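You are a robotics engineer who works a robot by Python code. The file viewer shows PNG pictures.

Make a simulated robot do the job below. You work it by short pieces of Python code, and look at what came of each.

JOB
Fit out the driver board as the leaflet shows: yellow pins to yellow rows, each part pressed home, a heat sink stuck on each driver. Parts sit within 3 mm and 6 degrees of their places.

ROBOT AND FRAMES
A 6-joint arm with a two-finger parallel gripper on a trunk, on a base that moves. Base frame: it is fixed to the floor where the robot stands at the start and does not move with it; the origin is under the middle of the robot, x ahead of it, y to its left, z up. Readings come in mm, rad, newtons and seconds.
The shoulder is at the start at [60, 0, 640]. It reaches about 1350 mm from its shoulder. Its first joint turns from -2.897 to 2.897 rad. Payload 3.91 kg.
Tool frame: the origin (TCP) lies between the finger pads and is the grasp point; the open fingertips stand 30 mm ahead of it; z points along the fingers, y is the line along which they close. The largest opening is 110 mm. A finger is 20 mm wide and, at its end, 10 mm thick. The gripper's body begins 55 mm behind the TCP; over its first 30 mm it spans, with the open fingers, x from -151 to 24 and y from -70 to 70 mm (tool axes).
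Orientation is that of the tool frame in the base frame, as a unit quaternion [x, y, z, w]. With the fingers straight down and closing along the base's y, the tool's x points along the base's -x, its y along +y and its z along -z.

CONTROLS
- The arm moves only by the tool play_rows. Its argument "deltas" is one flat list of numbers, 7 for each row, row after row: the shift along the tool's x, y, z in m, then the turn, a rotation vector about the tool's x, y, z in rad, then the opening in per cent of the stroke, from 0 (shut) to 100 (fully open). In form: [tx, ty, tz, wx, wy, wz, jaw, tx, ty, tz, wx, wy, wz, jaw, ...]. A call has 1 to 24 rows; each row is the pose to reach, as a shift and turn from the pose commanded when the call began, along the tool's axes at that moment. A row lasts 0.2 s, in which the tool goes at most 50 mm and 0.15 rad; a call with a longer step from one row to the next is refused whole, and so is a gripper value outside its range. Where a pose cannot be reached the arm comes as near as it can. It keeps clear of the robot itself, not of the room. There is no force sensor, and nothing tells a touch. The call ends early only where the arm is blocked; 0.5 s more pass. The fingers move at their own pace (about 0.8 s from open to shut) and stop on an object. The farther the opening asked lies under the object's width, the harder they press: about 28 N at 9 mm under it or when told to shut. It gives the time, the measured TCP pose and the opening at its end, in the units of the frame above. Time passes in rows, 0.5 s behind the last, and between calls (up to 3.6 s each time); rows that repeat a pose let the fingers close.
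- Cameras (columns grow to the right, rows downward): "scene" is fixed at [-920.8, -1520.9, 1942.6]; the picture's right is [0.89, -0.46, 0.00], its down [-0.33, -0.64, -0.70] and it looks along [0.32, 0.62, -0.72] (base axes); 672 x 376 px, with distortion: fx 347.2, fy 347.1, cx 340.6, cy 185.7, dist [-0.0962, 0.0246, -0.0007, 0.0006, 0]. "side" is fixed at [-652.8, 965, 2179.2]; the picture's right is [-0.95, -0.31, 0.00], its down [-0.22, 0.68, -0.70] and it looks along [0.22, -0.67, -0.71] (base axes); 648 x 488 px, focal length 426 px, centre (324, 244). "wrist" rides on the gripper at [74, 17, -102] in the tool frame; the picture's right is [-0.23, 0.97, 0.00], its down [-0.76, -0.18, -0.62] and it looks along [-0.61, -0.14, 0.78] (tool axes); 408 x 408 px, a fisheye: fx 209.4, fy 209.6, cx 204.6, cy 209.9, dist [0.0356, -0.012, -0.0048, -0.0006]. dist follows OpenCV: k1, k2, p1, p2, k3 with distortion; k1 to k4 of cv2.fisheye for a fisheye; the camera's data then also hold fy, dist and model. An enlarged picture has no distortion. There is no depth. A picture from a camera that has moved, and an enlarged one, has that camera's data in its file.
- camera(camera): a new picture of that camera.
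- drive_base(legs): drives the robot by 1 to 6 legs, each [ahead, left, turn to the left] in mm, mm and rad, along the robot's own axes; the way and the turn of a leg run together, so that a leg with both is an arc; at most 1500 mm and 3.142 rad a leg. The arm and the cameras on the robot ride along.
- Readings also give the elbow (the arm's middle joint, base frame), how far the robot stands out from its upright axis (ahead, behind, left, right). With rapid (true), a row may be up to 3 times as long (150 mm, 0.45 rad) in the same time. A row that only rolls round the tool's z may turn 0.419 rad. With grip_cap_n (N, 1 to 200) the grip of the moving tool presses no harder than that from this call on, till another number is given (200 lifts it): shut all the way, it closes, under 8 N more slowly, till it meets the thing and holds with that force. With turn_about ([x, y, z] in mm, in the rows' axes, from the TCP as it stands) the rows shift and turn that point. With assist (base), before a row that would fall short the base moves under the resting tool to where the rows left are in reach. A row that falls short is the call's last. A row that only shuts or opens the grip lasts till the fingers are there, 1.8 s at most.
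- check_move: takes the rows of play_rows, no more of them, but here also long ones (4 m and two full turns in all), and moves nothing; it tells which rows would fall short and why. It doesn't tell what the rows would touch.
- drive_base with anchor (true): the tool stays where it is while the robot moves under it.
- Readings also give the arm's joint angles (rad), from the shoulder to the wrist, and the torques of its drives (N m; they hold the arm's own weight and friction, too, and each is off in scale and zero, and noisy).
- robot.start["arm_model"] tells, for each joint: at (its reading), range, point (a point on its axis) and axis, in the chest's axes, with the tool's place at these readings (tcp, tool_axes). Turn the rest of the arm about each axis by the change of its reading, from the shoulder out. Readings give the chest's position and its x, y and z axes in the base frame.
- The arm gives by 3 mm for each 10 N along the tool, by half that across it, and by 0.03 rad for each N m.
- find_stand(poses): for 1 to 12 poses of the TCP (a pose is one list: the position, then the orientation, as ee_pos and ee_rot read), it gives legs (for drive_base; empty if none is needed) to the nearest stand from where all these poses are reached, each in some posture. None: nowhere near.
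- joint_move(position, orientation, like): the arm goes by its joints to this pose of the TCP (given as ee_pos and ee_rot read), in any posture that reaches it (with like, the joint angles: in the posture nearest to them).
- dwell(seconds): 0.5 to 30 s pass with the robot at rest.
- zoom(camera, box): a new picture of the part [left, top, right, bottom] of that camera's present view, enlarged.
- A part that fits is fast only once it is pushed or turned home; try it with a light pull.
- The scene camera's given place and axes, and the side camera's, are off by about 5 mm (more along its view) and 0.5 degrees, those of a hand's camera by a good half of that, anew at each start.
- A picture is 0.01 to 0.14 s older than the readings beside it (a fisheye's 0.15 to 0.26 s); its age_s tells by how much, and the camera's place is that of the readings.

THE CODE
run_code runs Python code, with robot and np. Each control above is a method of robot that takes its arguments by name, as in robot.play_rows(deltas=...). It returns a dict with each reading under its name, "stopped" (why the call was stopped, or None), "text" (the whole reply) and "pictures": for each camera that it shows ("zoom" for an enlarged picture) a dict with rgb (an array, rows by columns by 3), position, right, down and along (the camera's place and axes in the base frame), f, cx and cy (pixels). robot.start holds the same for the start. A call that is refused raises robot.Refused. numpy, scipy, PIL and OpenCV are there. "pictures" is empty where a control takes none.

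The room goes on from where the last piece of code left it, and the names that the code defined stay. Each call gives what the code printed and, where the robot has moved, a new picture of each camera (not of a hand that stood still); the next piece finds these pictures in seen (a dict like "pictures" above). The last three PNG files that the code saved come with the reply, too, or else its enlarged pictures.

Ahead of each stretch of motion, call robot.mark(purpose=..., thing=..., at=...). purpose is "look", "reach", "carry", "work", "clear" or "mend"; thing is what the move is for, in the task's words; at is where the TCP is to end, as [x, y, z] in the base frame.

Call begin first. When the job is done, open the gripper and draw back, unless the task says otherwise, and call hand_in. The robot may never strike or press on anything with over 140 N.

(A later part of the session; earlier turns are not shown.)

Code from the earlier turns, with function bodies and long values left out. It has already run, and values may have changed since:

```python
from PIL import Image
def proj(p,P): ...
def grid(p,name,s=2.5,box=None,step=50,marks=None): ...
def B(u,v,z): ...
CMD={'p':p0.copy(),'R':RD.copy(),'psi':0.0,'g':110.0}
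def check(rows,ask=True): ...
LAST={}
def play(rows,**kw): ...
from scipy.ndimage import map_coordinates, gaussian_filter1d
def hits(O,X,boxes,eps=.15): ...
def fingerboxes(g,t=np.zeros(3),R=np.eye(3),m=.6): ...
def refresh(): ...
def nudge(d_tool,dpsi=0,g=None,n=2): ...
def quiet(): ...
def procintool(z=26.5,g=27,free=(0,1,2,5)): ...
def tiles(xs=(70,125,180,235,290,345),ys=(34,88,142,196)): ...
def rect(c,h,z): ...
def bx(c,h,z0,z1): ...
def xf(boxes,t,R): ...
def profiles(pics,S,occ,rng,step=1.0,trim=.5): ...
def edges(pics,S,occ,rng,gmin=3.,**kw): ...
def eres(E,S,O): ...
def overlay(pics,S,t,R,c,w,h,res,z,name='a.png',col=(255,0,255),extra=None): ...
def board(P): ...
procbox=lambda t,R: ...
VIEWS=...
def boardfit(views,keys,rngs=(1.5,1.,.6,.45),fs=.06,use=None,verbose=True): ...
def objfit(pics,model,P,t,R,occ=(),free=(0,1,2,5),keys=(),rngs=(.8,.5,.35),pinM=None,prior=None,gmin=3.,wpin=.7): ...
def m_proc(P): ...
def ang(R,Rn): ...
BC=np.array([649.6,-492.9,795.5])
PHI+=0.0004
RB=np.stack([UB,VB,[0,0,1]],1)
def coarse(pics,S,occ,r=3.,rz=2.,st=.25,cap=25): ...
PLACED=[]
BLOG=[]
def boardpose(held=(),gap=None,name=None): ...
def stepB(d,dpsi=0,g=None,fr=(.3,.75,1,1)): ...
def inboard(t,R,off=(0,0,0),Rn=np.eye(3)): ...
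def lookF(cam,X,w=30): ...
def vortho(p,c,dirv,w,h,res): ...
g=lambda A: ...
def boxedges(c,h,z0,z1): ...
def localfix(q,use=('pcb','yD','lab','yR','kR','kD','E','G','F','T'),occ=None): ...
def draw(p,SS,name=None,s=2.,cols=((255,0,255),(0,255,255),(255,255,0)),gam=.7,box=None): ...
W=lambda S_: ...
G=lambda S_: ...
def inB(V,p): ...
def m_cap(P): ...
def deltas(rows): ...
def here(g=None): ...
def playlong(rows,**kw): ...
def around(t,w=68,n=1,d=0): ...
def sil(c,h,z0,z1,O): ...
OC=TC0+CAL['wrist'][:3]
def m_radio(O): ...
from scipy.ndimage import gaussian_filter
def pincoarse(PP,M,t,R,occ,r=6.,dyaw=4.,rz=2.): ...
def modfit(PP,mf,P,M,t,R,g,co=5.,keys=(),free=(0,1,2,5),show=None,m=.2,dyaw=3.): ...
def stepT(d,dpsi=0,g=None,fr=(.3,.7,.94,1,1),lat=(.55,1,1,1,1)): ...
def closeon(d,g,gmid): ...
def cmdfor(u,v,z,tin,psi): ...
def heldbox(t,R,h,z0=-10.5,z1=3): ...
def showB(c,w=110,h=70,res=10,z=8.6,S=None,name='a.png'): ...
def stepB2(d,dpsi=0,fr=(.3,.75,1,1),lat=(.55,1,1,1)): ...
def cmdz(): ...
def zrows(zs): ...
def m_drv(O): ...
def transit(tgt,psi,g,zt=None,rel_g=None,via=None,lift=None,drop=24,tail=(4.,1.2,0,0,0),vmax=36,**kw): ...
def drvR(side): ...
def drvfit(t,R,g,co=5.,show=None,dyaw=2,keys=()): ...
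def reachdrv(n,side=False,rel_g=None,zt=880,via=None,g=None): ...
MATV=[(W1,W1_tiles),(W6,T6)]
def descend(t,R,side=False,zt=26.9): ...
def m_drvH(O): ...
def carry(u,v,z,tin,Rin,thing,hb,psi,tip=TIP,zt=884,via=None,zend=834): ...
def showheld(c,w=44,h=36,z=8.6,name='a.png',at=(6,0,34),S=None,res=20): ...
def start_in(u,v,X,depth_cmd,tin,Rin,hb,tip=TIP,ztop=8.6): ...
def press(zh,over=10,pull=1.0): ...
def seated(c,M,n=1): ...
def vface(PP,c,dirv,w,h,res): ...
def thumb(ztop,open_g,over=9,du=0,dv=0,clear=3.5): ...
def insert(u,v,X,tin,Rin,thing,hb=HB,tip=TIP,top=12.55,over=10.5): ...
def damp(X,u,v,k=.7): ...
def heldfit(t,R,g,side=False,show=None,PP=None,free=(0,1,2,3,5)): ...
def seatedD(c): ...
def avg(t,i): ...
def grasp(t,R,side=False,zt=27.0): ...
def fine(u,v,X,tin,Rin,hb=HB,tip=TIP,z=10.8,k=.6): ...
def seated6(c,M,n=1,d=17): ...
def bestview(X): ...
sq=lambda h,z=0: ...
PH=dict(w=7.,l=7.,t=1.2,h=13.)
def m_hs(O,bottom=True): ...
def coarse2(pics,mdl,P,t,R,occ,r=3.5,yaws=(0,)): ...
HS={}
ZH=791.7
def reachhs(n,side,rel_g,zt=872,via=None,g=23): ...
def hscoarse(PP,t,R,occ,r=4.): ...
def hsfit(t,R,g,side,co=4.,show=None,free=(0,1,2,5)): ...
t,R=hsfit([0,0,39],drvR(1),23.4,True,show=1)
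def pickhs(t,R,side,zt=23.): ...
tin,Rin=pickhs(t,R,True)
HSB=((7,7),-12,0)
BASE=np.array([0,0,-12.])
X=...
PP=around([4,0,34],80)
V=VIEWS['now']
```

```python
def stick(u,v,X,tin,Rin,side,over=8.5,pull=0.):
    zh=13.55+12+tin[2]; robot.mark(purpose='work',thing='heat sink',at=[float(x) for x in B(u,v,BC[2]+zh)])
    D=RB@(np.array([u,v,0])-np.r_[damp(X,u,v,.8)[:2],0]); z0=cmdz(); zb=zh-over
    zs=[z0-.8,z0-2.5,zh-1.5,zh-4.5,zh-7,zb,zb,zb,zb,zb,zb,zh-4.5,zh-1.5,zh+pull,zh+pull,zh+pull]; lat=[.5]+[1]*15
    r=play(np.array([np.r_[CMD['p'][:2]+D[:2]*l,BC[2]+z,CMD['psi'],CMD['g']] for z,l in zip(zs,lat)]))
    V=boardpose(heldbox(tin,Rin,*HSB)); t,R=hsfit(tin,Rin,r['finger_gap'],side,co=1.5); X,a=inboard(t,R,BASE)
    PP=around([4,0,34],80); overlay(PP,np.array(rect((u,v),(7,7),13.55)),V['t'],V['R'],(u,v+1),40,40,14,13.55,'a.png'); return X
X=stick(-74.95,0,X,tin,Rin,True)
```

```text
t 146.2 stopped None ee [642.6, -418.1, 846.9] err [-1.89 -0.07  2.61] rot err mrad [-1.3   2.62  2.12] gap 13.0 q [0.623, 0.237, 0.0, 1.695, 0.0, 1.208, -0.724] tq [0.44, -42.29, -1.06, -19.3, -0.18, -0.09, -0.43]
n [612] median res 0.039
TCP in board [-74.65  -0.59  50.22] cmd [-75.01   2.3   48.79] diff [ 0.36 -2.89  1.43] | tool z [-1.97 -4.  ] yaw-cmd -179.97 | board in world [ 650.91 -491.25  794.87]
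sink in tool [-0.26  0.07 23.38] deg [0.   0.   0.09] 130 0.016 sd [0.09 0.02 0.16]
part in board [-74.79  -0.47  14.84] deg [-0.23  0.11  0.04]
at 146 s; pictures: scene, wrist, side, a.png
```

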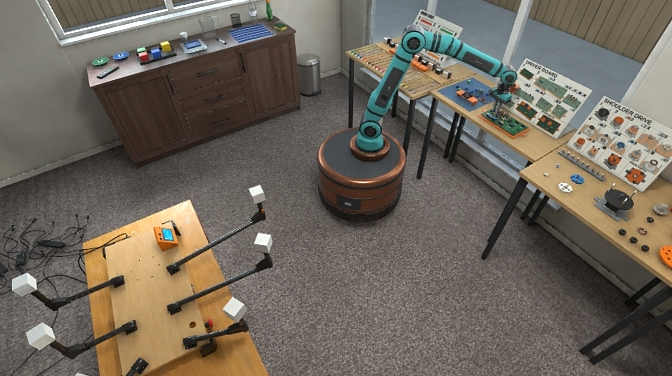

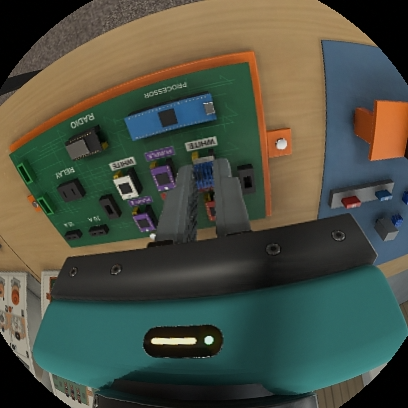

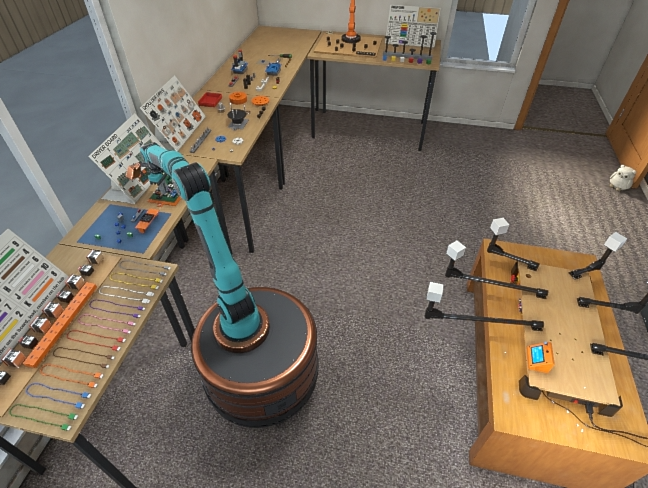

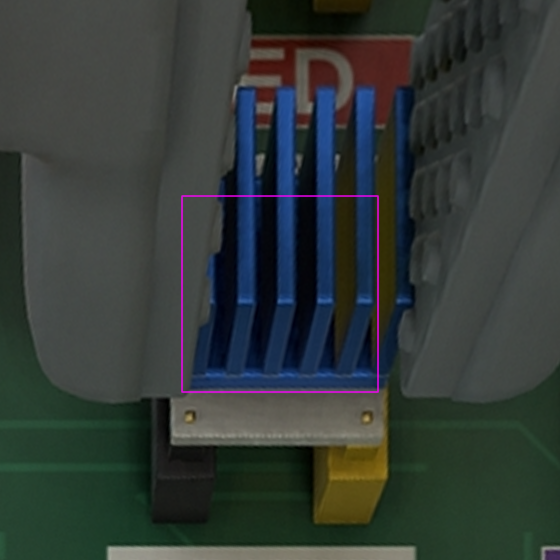

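```python
z0=cmdz(); r=play(zrows([z0+1,z0+2,z0+2,z0+2]))
V=boardpose(heldbox(tin,Rin,*HSB)); t,R=hsfit(tin,Rin,r['finger_gap'],True,co=1.5); X,a=inboard(t,R,BASE)
q=lookF('scene',B(-75,0,BC[2]+15),24); grid(g(q['rgb']),'a.png',1.5)
```

```text
t 147.1 stopped None ee [643.3, -418.4, 848.6] err [-1.19 -0.37  2.31] rot err mrad [-1.32  2.82  0.66] gap 13.0 q [0.623, 0.239, 0.0, 1.689, 0.0, 1.211, -0.726] tq [1.51, -42.84, -0.13, -19.34, -0.03, -0.18, -0.63]
n [624] median res 0.038
TCP in board [-73.73   0.18  51.95] cmd [-75.01   2.3   50.79] diff [ 1.28 -2.12  1.16] | tool z [-1.76 -3.21] yaw-cmd -179.96 | board in world [ 651.46 -492.63  795.41]
sink in tool [-0.2   0.1  23.24] deg [ 0.    0.   -0.05] 130 0.011 sd [0.09 0.02 0.16]
part in board [-73.89   0.26  16.71] deg [-0.18  0.1   0.19]
at 147 s; pictures: scene, wrist, side, a.png
```

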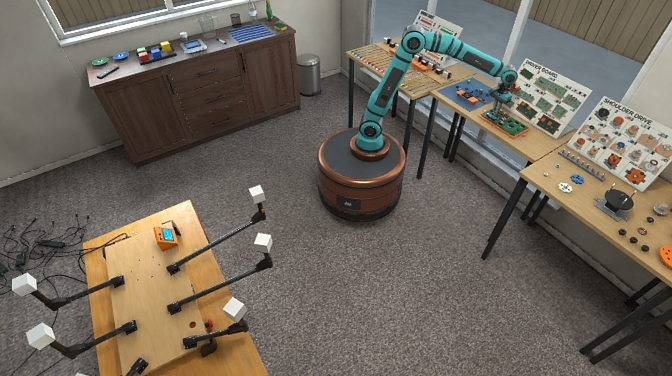

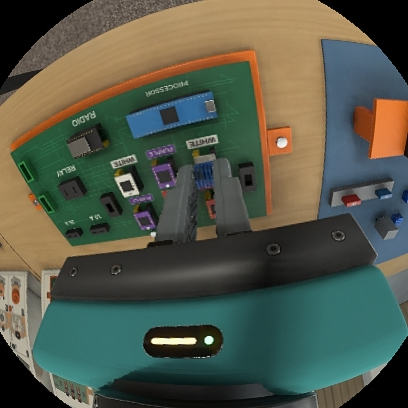

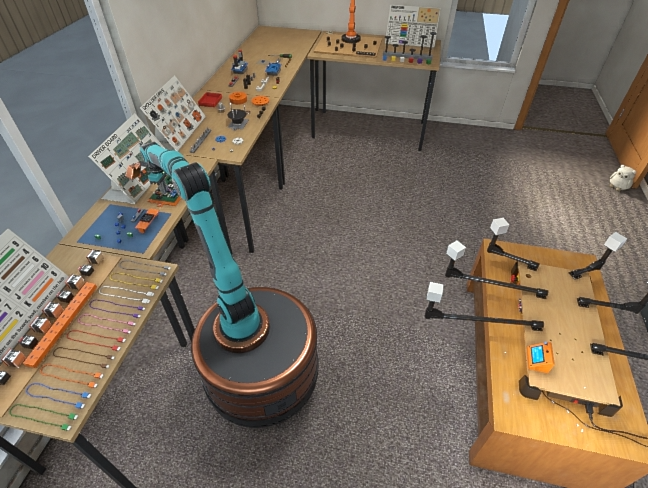

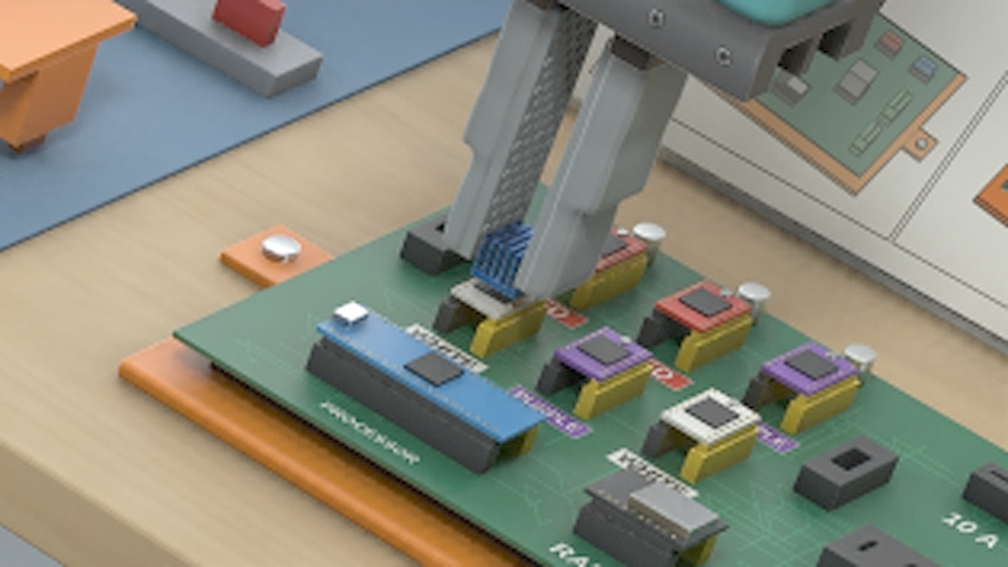

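```python
robot.mark(purpose='mend',thing='heat sink',at=[float(x) for x in B(-75,0,BC[2]+48.8)])
D=RB@np.array([-.4,0,0]); zh=13.55+12+tin[2]
zs=[cmdz()-1.5,zh-1.5,zh-4.5,zh-7.5,zh-10]+[zh-10]*9
r=play(np.array([np.r_[CMD['p'][:2]+D[:2],BC[2]+z,CMD['psi'],CMD['g']] for z in zs]))
V=boardpose(heldbox(tin,Rin,*HSB)); t,R=hsfit(tin,Rin,r['finger_gap'],True,co=1.5); X,a=inboard(t,R,BASE)
q=lookF('scene',B(-75,0,BC[2]+15),24); grid(g(q['rgb']),'a.png',1.5)
PP=around([4,0,34],70); Image.fromarray(g(vface(PP,(-75,X[1]-7,13.55),np.array([1.,0,0]),24,24,26))).save('b.png')
```

```text
t 150.0 stopped None ee [642.5, -417.3, 843.8] err [-1.95  0.33  9.51] rot err mrad [-5.39  0.46  1.93] gap 13.0 q [0.621, 0.241, 0.0, 1.696, 0.0, 1.199, -0.724] tq [1.18, -28.28, -1.23, -7.77, -0.3, 0.08, -0.58]
n [620] median res 0.039
TCP in board [-74.55   0.78  48.68] cmd [-75.41   2.3   38.79] diff [ 0.86 -1.52  9.89] | tool z [1.34 0.89] yaw-cmd -179.96 | board in world [ 649.89 -492.18  795.78]
sink in tool [-0.3   0.05 23.24] deg [0.   0.   0.08] 130 0.016 sd [0.09 0.02 0.16]
part in board [-74.55   1.12  13.44] deg [ 0.05 -0.08  0.06]
at 150 s; pictures: scene, wrist, side, a.png, b.png
```

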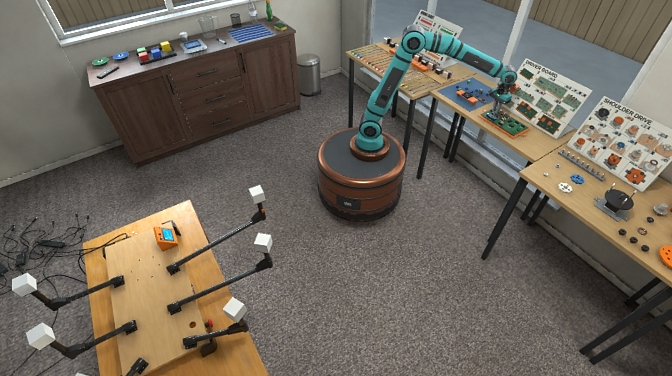

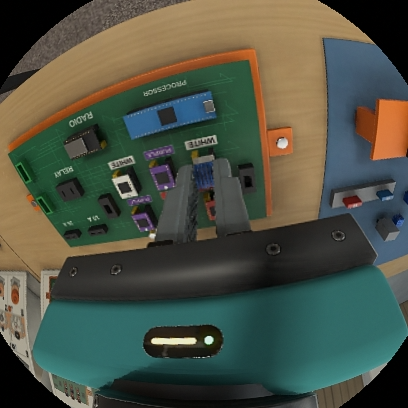

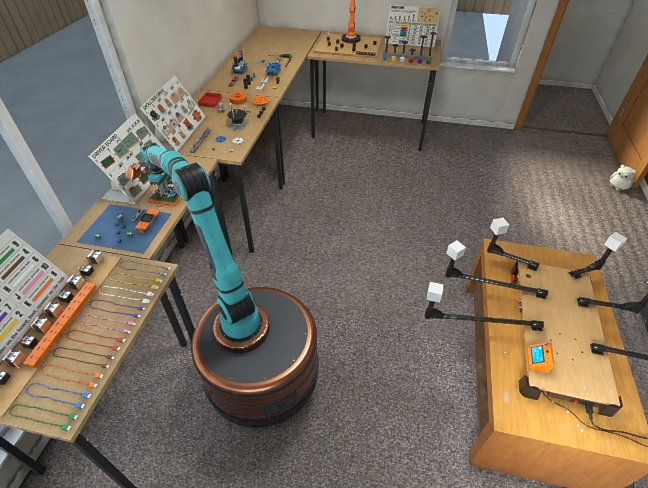

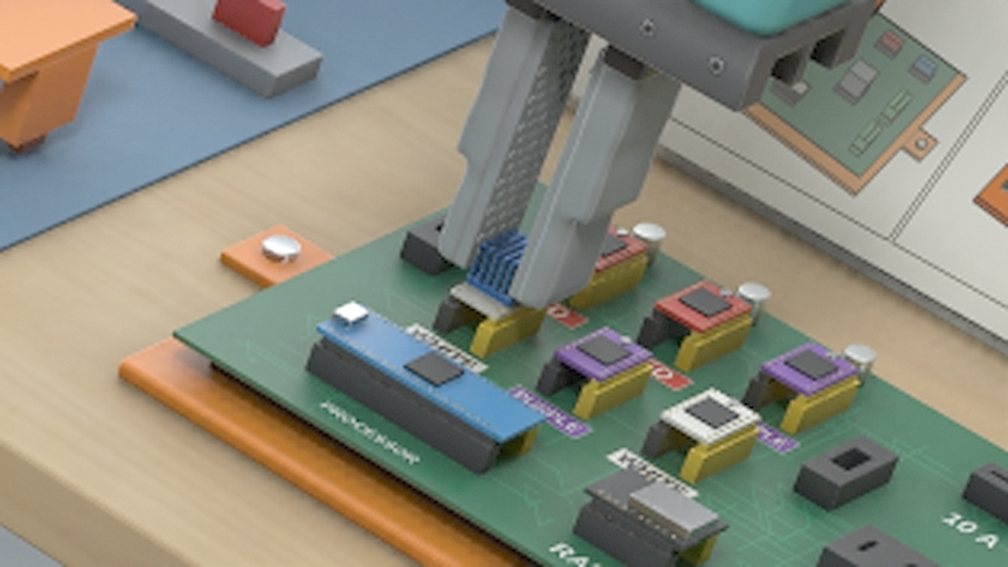

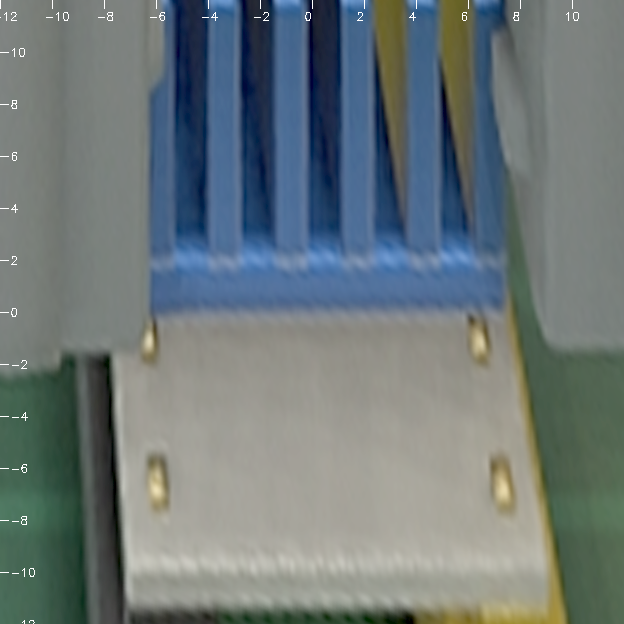

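```python
zc=48.68
r=play(zrows([zc-7,zc-4.5,zc-2.5,zc-1.5,zc-.9,zc-.4,zc-.4,zc-.4,zc-.4]))
V=boardpose(heldbox(tin,Rin,*HSB)); t,R=hsfit(tin,Rin,r['finger_gap'],True,co=1.5); X,a=inboard(t,R,BASE); quiet()
```

```text
t 151.9 stopped None ee [642.8, -417.6, 845.9] err [-1.65  0.03  2.12] rot err mrad [-1.19  3.36  2.67] gap 13.0 q [0.623, 0.239, 0.0, 1.696, 0.0, 1.206, -0.724] tq [-0.17, -42.76, -0.57, -18.8, -0.07, -0.23, -0.44]
n [612] median res 0.039
TCP in board [-74.67   0.06  49.14] cmd [-75.41   2.3   48.28] diff [ 0.74 -2.24  0.86] | tool z [-1.91 -4.14] yaw-cmd -179.96 | board in world [ 650.71 -492.26  795.38]
sink in tool [-0.32  0.05 23.28] deg [0.   0.   0.05] 130 0.019 sd [0.09 0.02 0.16]
part in board [-74.78   0.23  13.86] deg [-0.24  0.11  0.08]
at 152 s; pictures: scene, wrist, side, a.png
```

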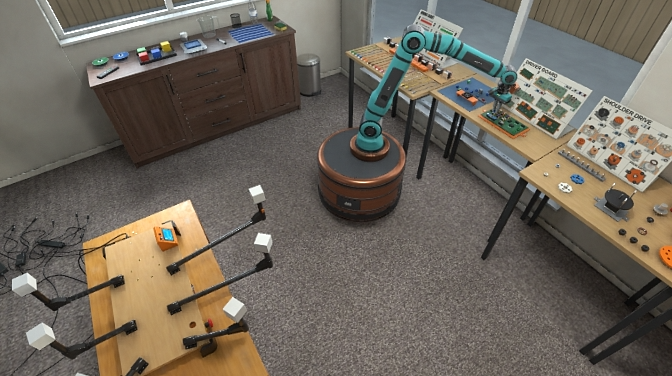

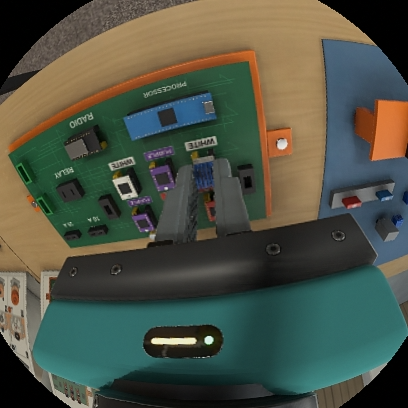

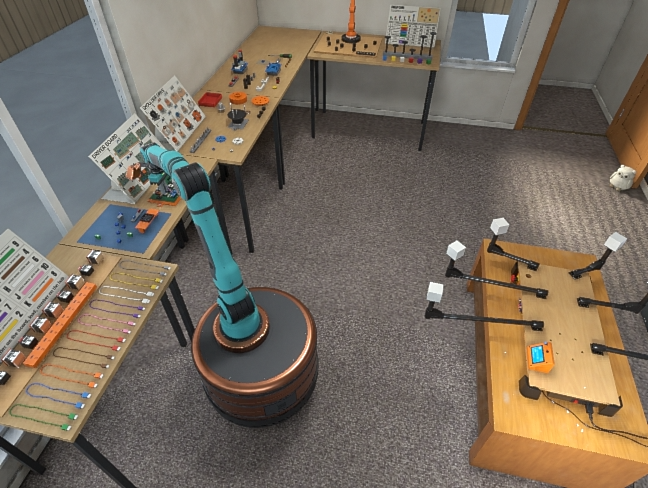

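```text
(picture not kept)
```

```python
rows=zrows([zc-2,zc-4.5,zc-7.5,zc-10,zc-10,zc-10,zc-10,zc-10,zc-10,zc-7,zc-4.5,zc-4.5,zc-4.5,zc-3,zc-1.5,zc-1.5,zc-1.5]); rows[12:,4]=21
r=play(rows)
V=boardpose(heldbox(tin,Rin,*HSB)); t,R=hsfit(tin,Rin,r['finger_gap'],True,co=2.5,show=1); X,a=inboard(t,R,BASE)
```

```text
t 155.6 stopped None ee [643.3, -415.6, 843.4] err [-1.15  2.03  0.72] rot err mrad [0.14 5.99 2.92] gap 21.2 q [0.621, 0.241, 0.0, 1.695, 0.0, 1.208, -0.724] tq [0.67, -41.81, -0.89, -19.17, -0.23, -0.05, -0.62]
n [576] median res 0.041
TCP in board [-75.07   0.39  48.72] cmd [-75.41   2.3   47.18] diff [ 0.34 -1.9   1.54] | tool z [-3.64 -4.55] yaw-cmd -179.95 | board in world [ 651.44 -491.66  794.99]
sink in tool [-0.4   0.06 23.3 ] deg [ 0.  0. -0.] 180 0.016 sd [0.06 0.01 0.11]
part in board [-75.26   0.63  13.42] deg [-0.26  0.21  0.15]
at 156 s; pictures: scene, wrist, side, a.png
```

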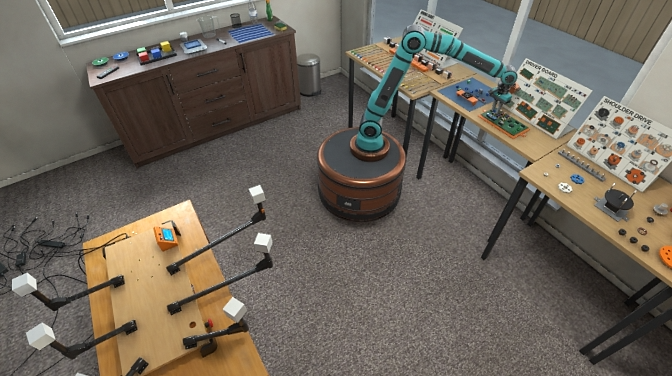

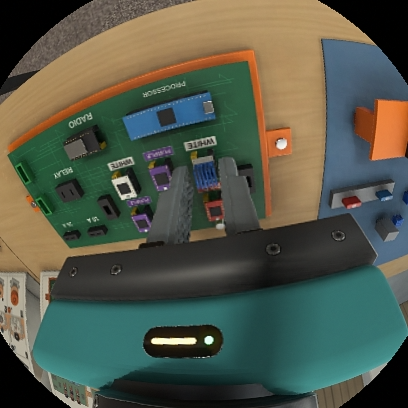

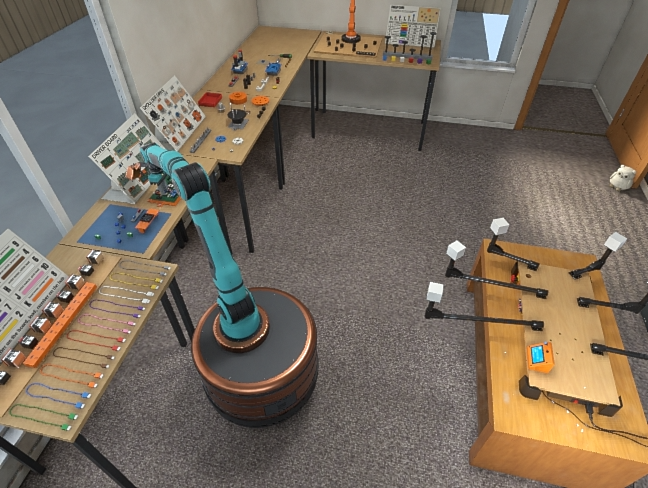

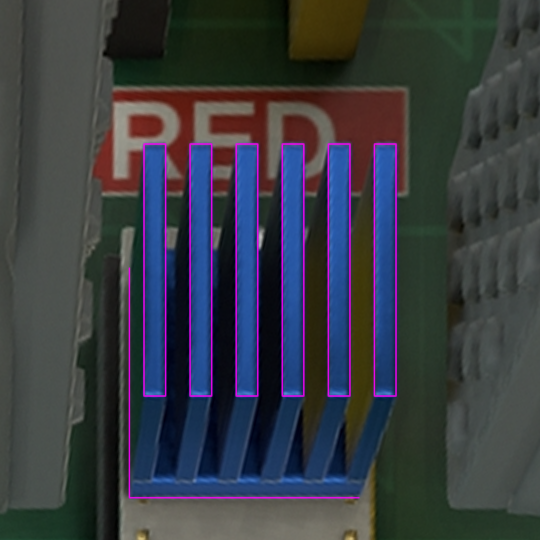

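```python
robot.mark(purpose='work',thing='heat sink',at=[float(x) for x in B(-75,0,BC[2]+51.7)])
z0=cmdz(); rows=zrows([z0,z0,z0,z0+1,z0+2,z0+3,z0+3,z0+3]); rows[:,4]=0
r=play(rows,grip_cap_n=1.0)
V=boardpose(heldbox(tin,Rin,*HSB)); t,R=hsfit([-.4,0,24.8],Rin,r['finger_gap'],True,co=2.5,show=1); X,a=inboard(t,R,BASE)
```

```text
t 158.0 stopped None ee [643.6, -416.8, 846.7] err [-0.85  0.83  1.02] rot err mrad [-0.37  0.58  1.67] gap 13.7 q [0.621, 0.237, 0.0, 1.695, 0.002, 1.208, -0.724] tq [0.55, -41.75, 0.03, -18.89, 0.07, -0.06, -0.49]
n [626] median res 0.038
TCP in board [-75.8    0.92  51.17] cmd [-75.41   2.3   50.18] diff [-0.38 -1.38  0.99] | tool z [-2.49 -1.35] yaw-cmd -179.95 | board in world [ 650.35 -491.58  795.65]
sink in tool [-0.19  0.04 23.27] deg [0.   0.   0.02] 151 0.019 sd [0.08 0.02 0.15]
part in board [-75.92   1.07  15.9 ] deg [-0.08  0.14  0.13]
at 158 s; pictures: scene, wrist, side, a.png
```

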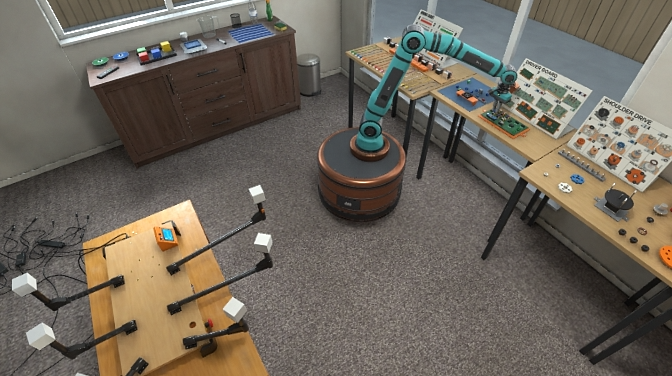

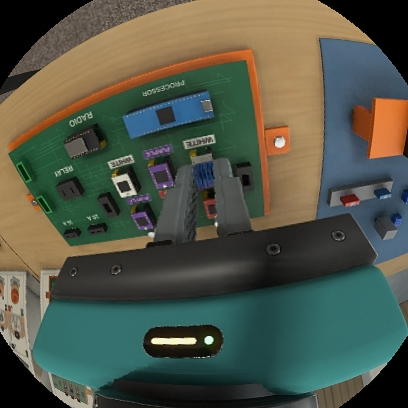

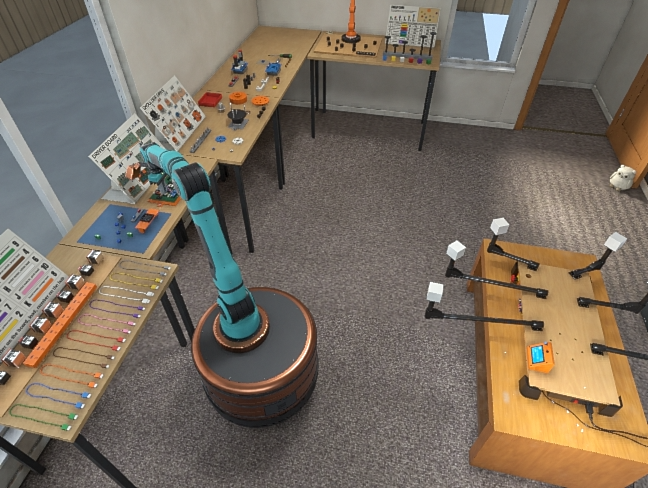

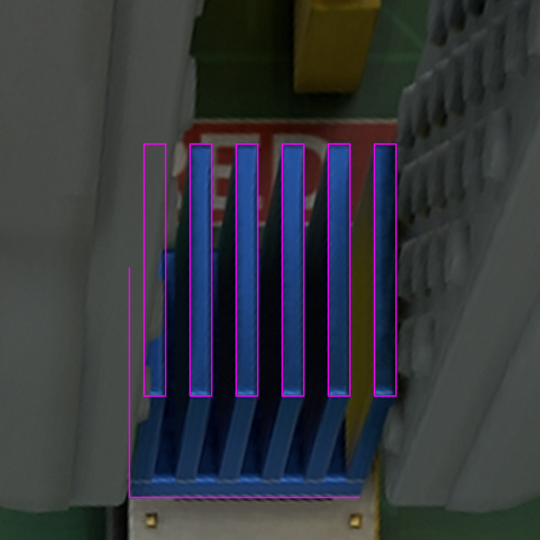

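```python
robot.mark(purpose='mend',thing='heat sink',at=[float(x) for x in B(-75,0,BC[2]+55.5)])
D=RB@np.array([.6,-.7,0]); pxy=CMD['p'][:2]+D[:2]; R_=lambda z,g_:np.r_[pxy,BC[2]+z,CMD['psi'],g_]
zt=25.45+30
rows=[R_(49,0),R_(47,0),R_(46,0),R_(46,0),R_(46,21),R_(51,21),R_(57,21),R_(57,21),R_(57,2)]
r=play(np.array(rows),grip_cap_n=200)
V=boardpose()
rows=[R_(z,2) for z in [zt-1,zt-4,zt-8,zt-12,zt-15,zt-16.5]+[zt-16.5]*18]
r=play(np.array(rows)); V=boardpose(); quiet()
```

```text
t 160.5 stopped None ee [642.5, -419.3, 854.7] err [-1.31 -1.    2.2 ] rot err mrad [3.05 2.6  1.7 ] gap 0.1 q [0.625, 0.236, 0.0, 1.682, 0.003, 1.223, -0.728] tq [0.76, -41.22, -1.98, -19.3, -0.14, -0.06, -0.52]
n [668] median res 0.038
TCP in board [-73.88  -0.31  58.13] cmd [-74.81   1.6   57.  ] diff [ 0.94 -1.91  1.13] | tool z [-5.74 -2.62] yaw-cmd -179.94 | board in world [ 650.75 -491.39  795.27]
t 165.4 stopped None ee [642.7, -418.3, 850.7] err [-1.11 -0.   16.25] rot err mrad [ 4.79 -3.76  1.17] gap 0.1 q [0.625, 0.241, 0.0, 1.686, 0.009, 1.213, -0.731] tq [2.59, -14.99, -0.32, -1.07, -0.71, -0.74, -0.56]
n [659] median res 0.037
TCP in board [-74.26  -0.55  55.01] cmd [-74.81   1.6   38.95] diff [ 0.55 -2.15 16.06] | tool z [-5.2   4.71] yaw-cmd -179.92 | board in world [ 649.85 -492.12  795.24]
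at 165 s; pictures: scene, wrist, side, a.png
```

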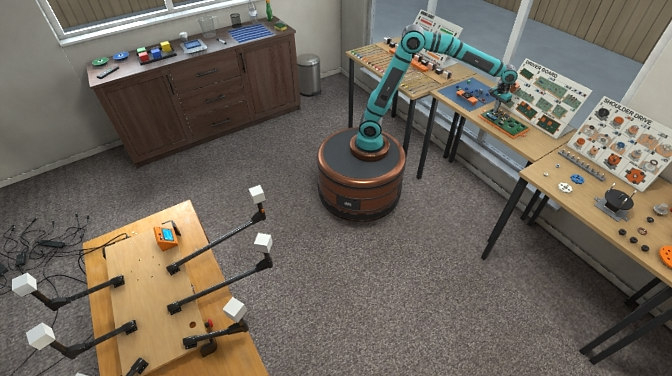

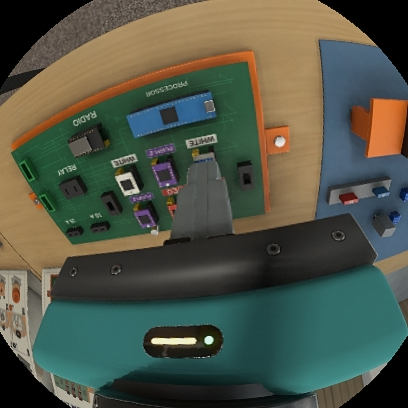

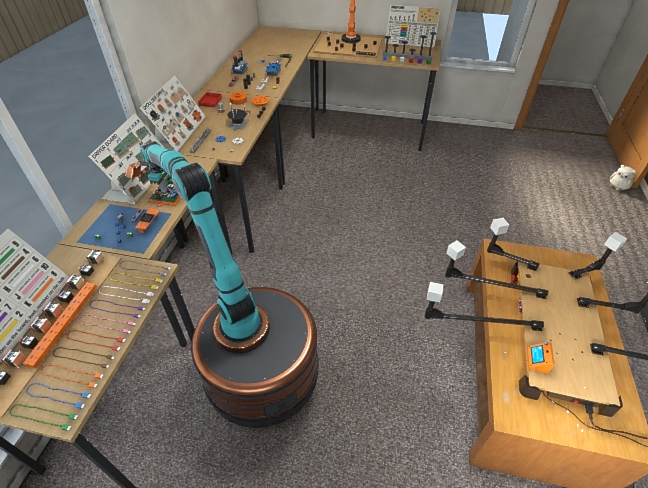

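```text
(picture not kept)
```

```python
pxy=pxy+(RB@np.array([-.6,.5,0]))[:2]*0
rows=[R_(44,2),R_(50,2),R_(55,2),R_(57,2),R_(57,22),R_(54,22),R_(50,22),R_(48,22),R_(48,22),R_(48,22)]
r=play(np.array(rows)); V=boardpose(heldbox(tin,Rin,*HSB)); t,R=hsfit([-.4,0,24],Rin,r['finger_gap'],True,co=3,show=1); X,a=inboard(t,R,BASE)
```

```text
t 167.7 stopped None ee [642.6, -418.5, 846.5] err [-1.21 -0.2   3.  ] rot err mrad [-5.92  2.29  1.58] gap 22.1 q [0.623, 0.237, 0.0, 1.696, -0.002, 1.203, -0.724] tq [1.57, -42.86, 0.04, -17.8, -0.01, -0.3, -0.49]
n [593] median res 0.038
TCP in board [-73.96  -0.31  50.02] cmd [-74.81   1.6   48.  ] diff [ 0.86 -1.91  2.02] | tool z [ 2.26 -1.6 ] yaw-cmd -179.92 | board in world [ 650.48 -493.14  794.97]
sink in tool [-1.03  0.38 25.07] deg [0.   0.   0.08] 180 0.046 sd [0.1  0.02 0.17]
part in board [-74.25   0.65  12.94] deg [-0.09 -0.13  0.09]
at 168 s; pictures: scene, wrist, side, a.png
```

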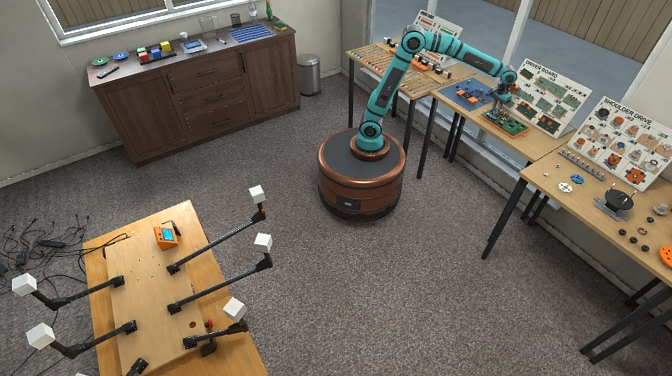

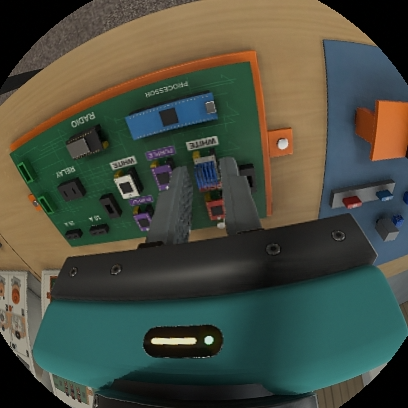

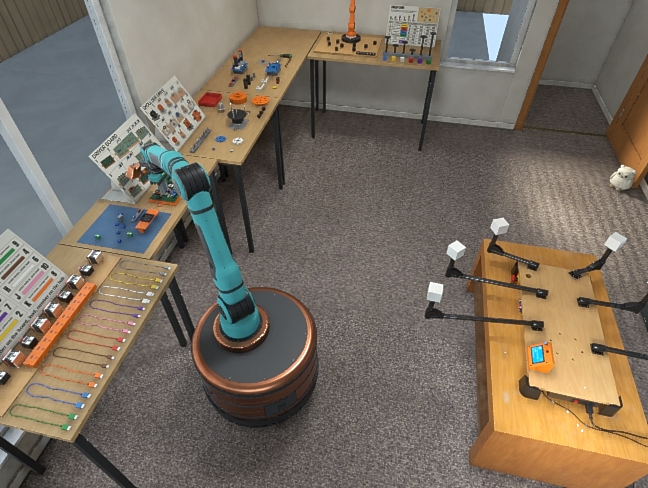

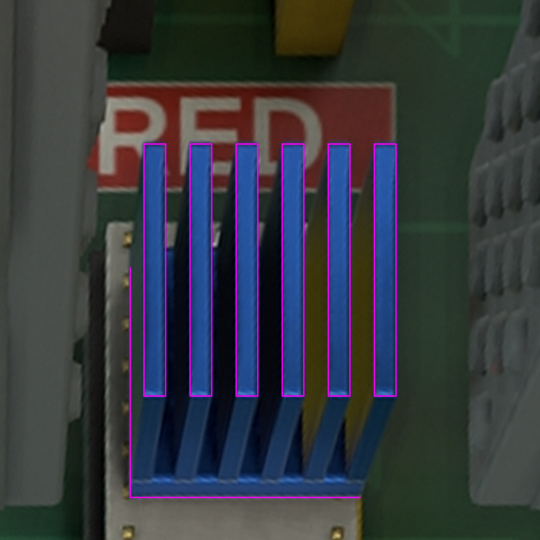

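```python
PP=around(t,56); occ=fingerboxes(22.1,m=.9); O=R.T@(OC-t)
for k in range(2):
    t,R,i=objfit(PP,m_hs(O,False),PH,t,R,occ,rngs=(.3,.25,.25)); print(t,i['med']); inboard(t,R,BASE)
PP=around([4,0,34],70)
Image.fromarray(g(np.hstack([vface(PP,(-75,.43-10.16,12.55),np.array([1.,0,0]),24,30,24),vface(PP,(-75,X[1]-7,13.55),np.array([1.,0,0]),24,30,24)]))).save('b.png')
q=lookF('scene',B(-75,0,BC[2]+15),24); grid(g(q['rgb']),'a.png',1.5)
```

```text
[-1.03  0.38 25.07] 0.046090232345567445
part in board [-74.25   0.65  12.94] deg [-0.09 -0.13  0.09]
[-1.03  0.38 25.07] 0.046091669753809156
part in board [-74.25   0.65  12.94] deg [-0.09 -0.13  0.09]
at 168 s; pictures: b.png, a.png
```

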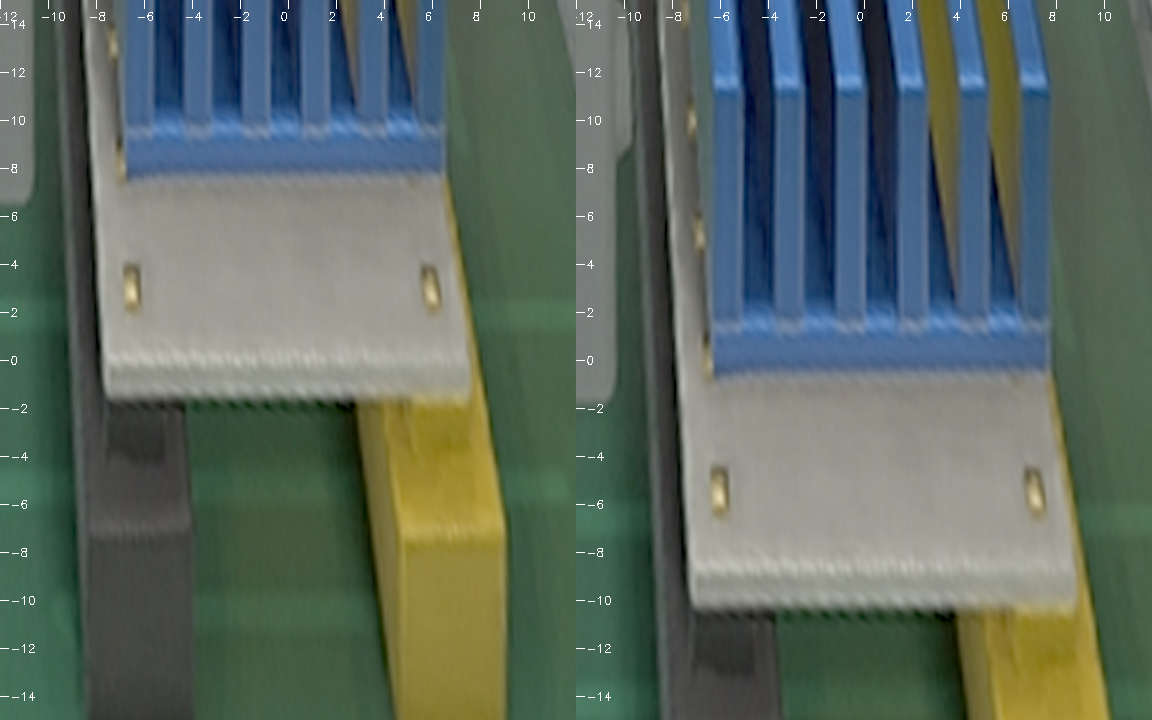

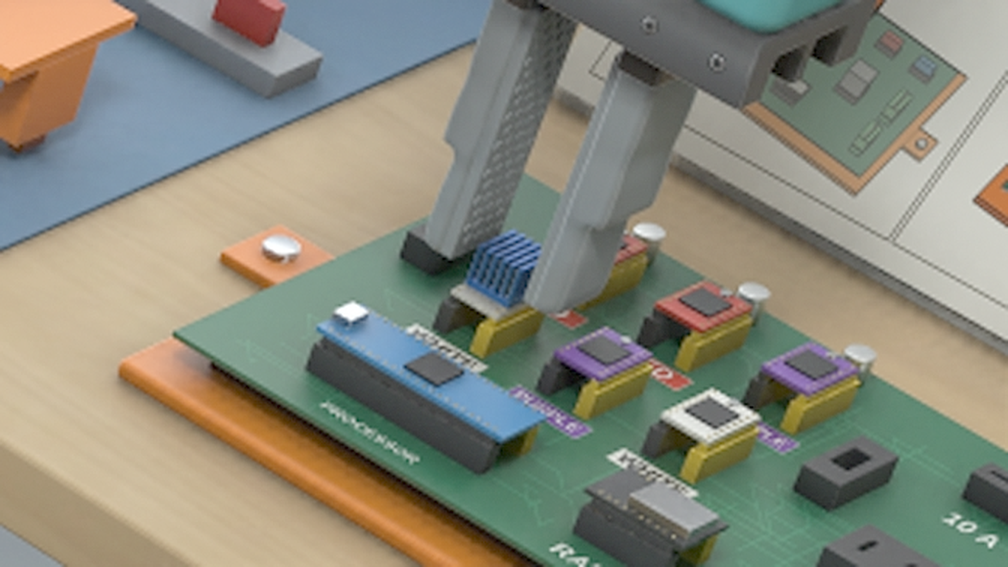

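```python
robot.mark(purpose='work',thing='heat sink',at=[float(x) for x in B(-75,0,BC[2]+52.5)])
pxy=CMD['p'][:2]+(RB@np.array([-.3,0,0]))[:2]
rows=[R_(48,0)]*3+[R_(48.8,0),R_(49.6,0),R_(50.5,0),R_(50.5,0),R_(50.5,0)]
r=play(np.array(rows),grip_cap_n=1.0)
V=boardpose(heldbox(tin,Rin,*HSB)); t,R=hsfit([-1,0,25.8],Rin,r['finger_gap'],True,co=2.5,show=1); X,a=inboard(t,R,BASE)
```

```text
t 170.1 stopped None ee [641.8, -418.4, 847.1] err [-1.98 -0.4   1.1 ] rot err mrad [-1.66  4.44  1.6 ] gap 13.9 q [0.623, 0.237, 0.0, 1.693, -0.002, 1.208, -0.724] tq [1.09, -43.25, -0.92, -19.08, 0.06, -0.26, -0.58]
n [634] median res 0.039
TCP in board [-74.46  -0.39  51.46] cmd [-75.11   1.6   50.5 ] diff [ 0.65 -1.99  0.96] | tool z [-0.16 -4.  ] yaw-cmd -179.91 | board in world [ 649.8  -492.49  794.87]
sink in tool [-1.34  0.01 24.82] deg [0.   0.   0.02] 152 0.023 sd [0.09 0.02 0.15]
part in board [-74.48   0.8   14.63] deg [-0.23  0.01  0.17]
at 170 s; pictures: scene, wrist, side, a.png
```

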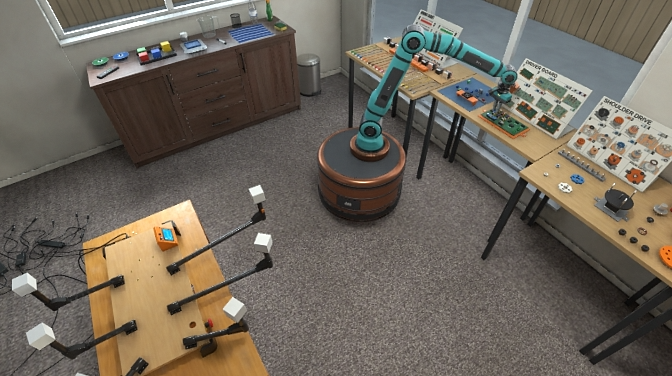

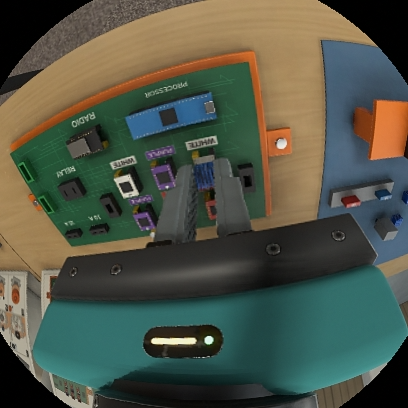

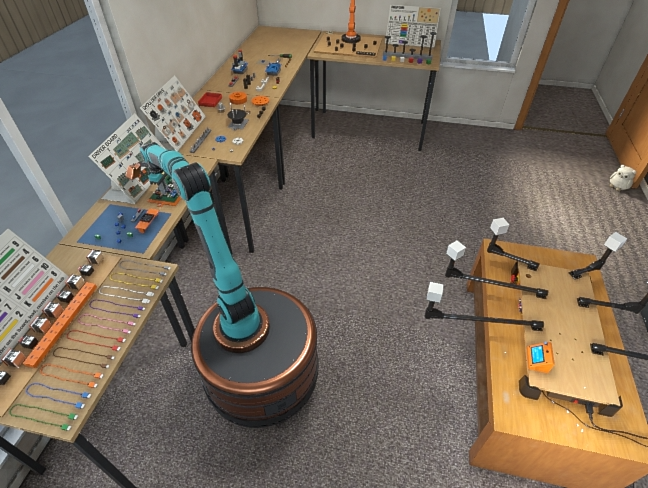

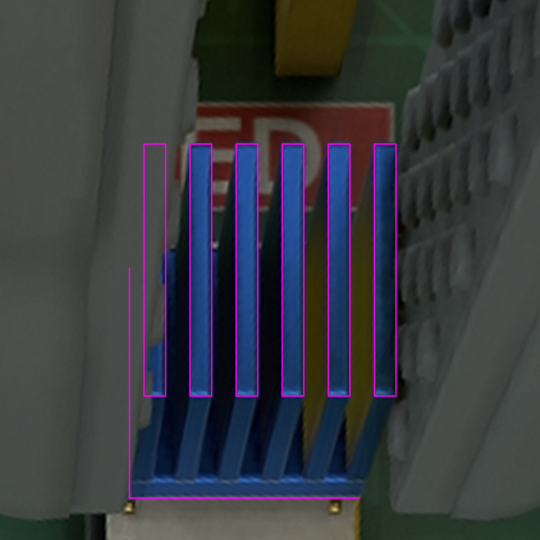

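```python
tnow,Rnow=t,R
bl=BLOG[-2]; print(bl['tb'])
occ=fingerboxes(22.1,m=.9); t0_=np.array([-1.03,.38,25.07]); O=drvR(1).T@(OC-t0_)
for fr,bt in(((0,1,2,5),False),(range(6),False),((0,1,2,5),True)):
    t,R,i=objfit(PP,m_hs(O,bt),PH,t0_,drvR(1),occ,free=fr,rngs=(.3,.25,.25)); print(t,ang(R,drvR(1)),round(i['med'],3),'base in board',bl['tb']+bl['Rb']@(t+R@BASE))
t,R,i=objfit(PP,m_hs(O,False),PH,t0_,drvR(1),occ,free=(0,1,5),keys=['w','l','t'],rngs=(.3,.25,.25)); print(i['P'],i['med'])
overlay(PP,m_hs(O)(PH)[0],t,R,(0,-2),22,26,36,0);
```

```text
[-73.96  -0.31  50.02]
[-1.24  0.32 25.57] [0.   0.   0.17] 0.068 base in board [-74.19   0.87  12.44]
[-1.51  0.28 25.99] [-0.88 -1.07  0.1 ] 0.053 base in board [-74.34   1.36  12.02]
[-1.33  0.33 25.64] [0.   0.   0.27] 0.061 base in board [-74.2    0.95  12.37]
{'w': np.float64(6.928730444082586), 'l': np.float64(7.000973143955144), 't': np.float64(1.040555715137605), 'h': 12.0} 0.013395610576749054
at 170 s; pictures: a.png
```

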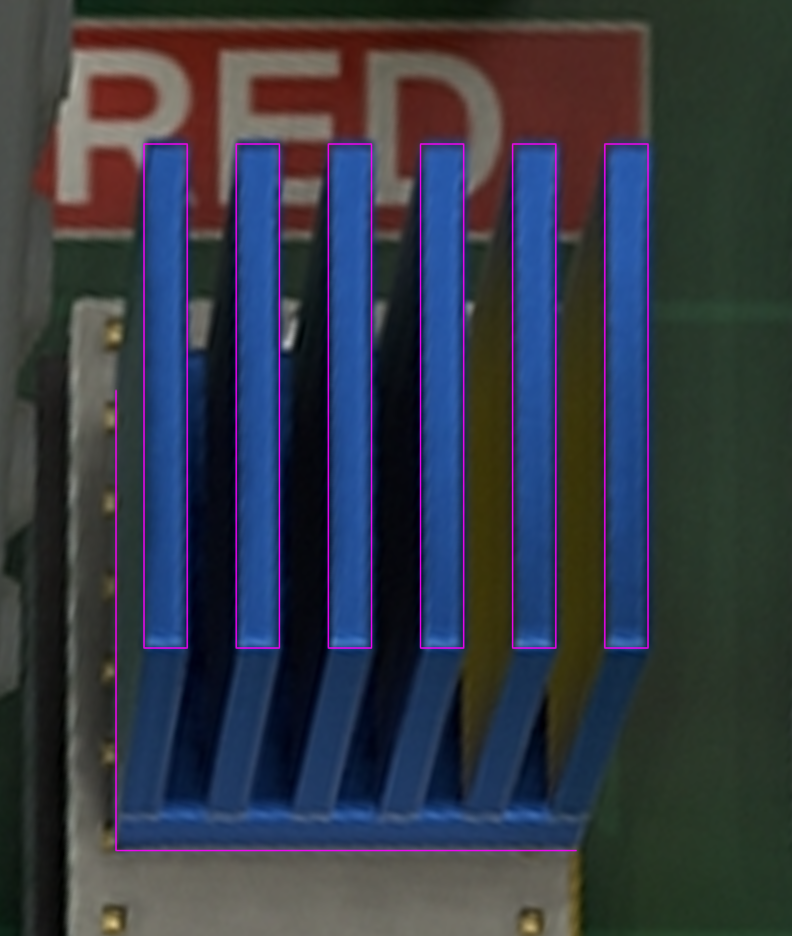

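```python
def m_hs(O,bottom=True):
    def f(P):
        S=[];Bx=[]
        for k in range(6):
            c=((k-2.5)*2.56,0); S+=rect(c,(P['t']/2,P['l']),0); Bx.append(bx(c,(P['t']/2,P['l']),-P['h'],0))
        if bottom: S+=[e for e,vis in zip(rect((0,0),(P['w'],P['l']),-P['h']),[O[1]<-15,O[0]>15,O[1]>15,O[0]<-15]) if vis]
        return np.array(S,float),Bx
    return f
def hsfit(t,R,g,side,co=4.,show=None,free=(0,1,2,5)):
    PP=around(t,56); occ=fingerboxes(g,m=.9); t=np.array(t,float); O=R.T@(OC-t)
    if co: t=hscoarse(PP,t,R,occ,r=co)
    t,R,i=objfit(PP,m_hs(O,False),PH,t,R,occ,free=(0,1,5),rngs=(.5,.35))
    t,R,i=objfit(PP,m_hs(O,False),PH,t,R,occ,free=free,keys=['t'],rngs=(.3,.25))
    print('sink in tool',t,'deg',ang(R,drvR(side)),i['n'],round(i['med'],3),'fin',round(i['P']['t'],2))
    if show: overlay(PP,m_hs(O)(PH)[0],t,R,(0,0),30,30,16,0)
    return t,R
def stick(u,v,X,tin,Rin,side,over=10,k=.8,**kw):
    zh=13.45+12+tin[2]; robot.mark(purpose='work',thing='heat sink',at=[float(x) for x in B(u,v,BC[2]+zh)])
    D=RB@(np.array([u,v,0])-np.r_[damp(X,u,v,k)[:2],0]); z0=cmdz(); zb=zh-over
    zs=[z0-.25*(z0-zh+1.5),z0-.6*(z0-zh+1.5),zh-1.5,zh-4.5,zh-7.5,zb,zb,zb,zb,zb,zb,zh-7,zh-4.5,zh-4.5,zh-2,zh-1]; lat=[.5]+[1]*15
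    rows=np.array([np.r_[CMD['p'][:2]+D[:2]*l,BC[2]+z,CMD['psi'],4] for z,l in zip(zs,lat)]); rows[13:,4]=21
    r=play(rows,**kw)
    V=boardpose(heldbox(tin,Rin,*HSB)); t,R=hsfit(tin,Rin,r['finger_gap'],side,co=2.5,show=1); X,a=inboard(t,R,BASE)
    PLACED.append(bx((u,v),(7.3,7.3),13,25.7)); return X
X=stick(-74.95,.1,X,tnow,Rnow,True,grip_cap_n=200)
```

```text
t 174.1 stopped None ee [641.0, -417.5, 846.3] err [-2.19  0.18  1.53] rot err mrad [-1.85  2.19  2.45] gap 21.0 q [0.625, 0.236, 0.0, 1.696, 0.0, 1.208, -0.728] tq [1.01, -41.49, -1.26, -19.22, -0.05, -0.17, -0.55]
n [558] median res 0.041
TCP in board [-74.83  -1.83  50.16] cmd [-75.49   1.04  49.27] diff [ 0.66 -2.87  0.89] | tool z [-2.22 -2.87] yaw-cmd -179.88 | board in world [ 650.59 -492.1   796.12]
sink in tool [-2.38  0.41 24.76] deg [ 0.    0.   -0.08] 180 0.013 fin 1.15
part in board [-75.33   0.44  13.4 ] deg [-0.16  0.13  0.3 ]
at 174 s; pictures: scene, wrist, side, a.png
```

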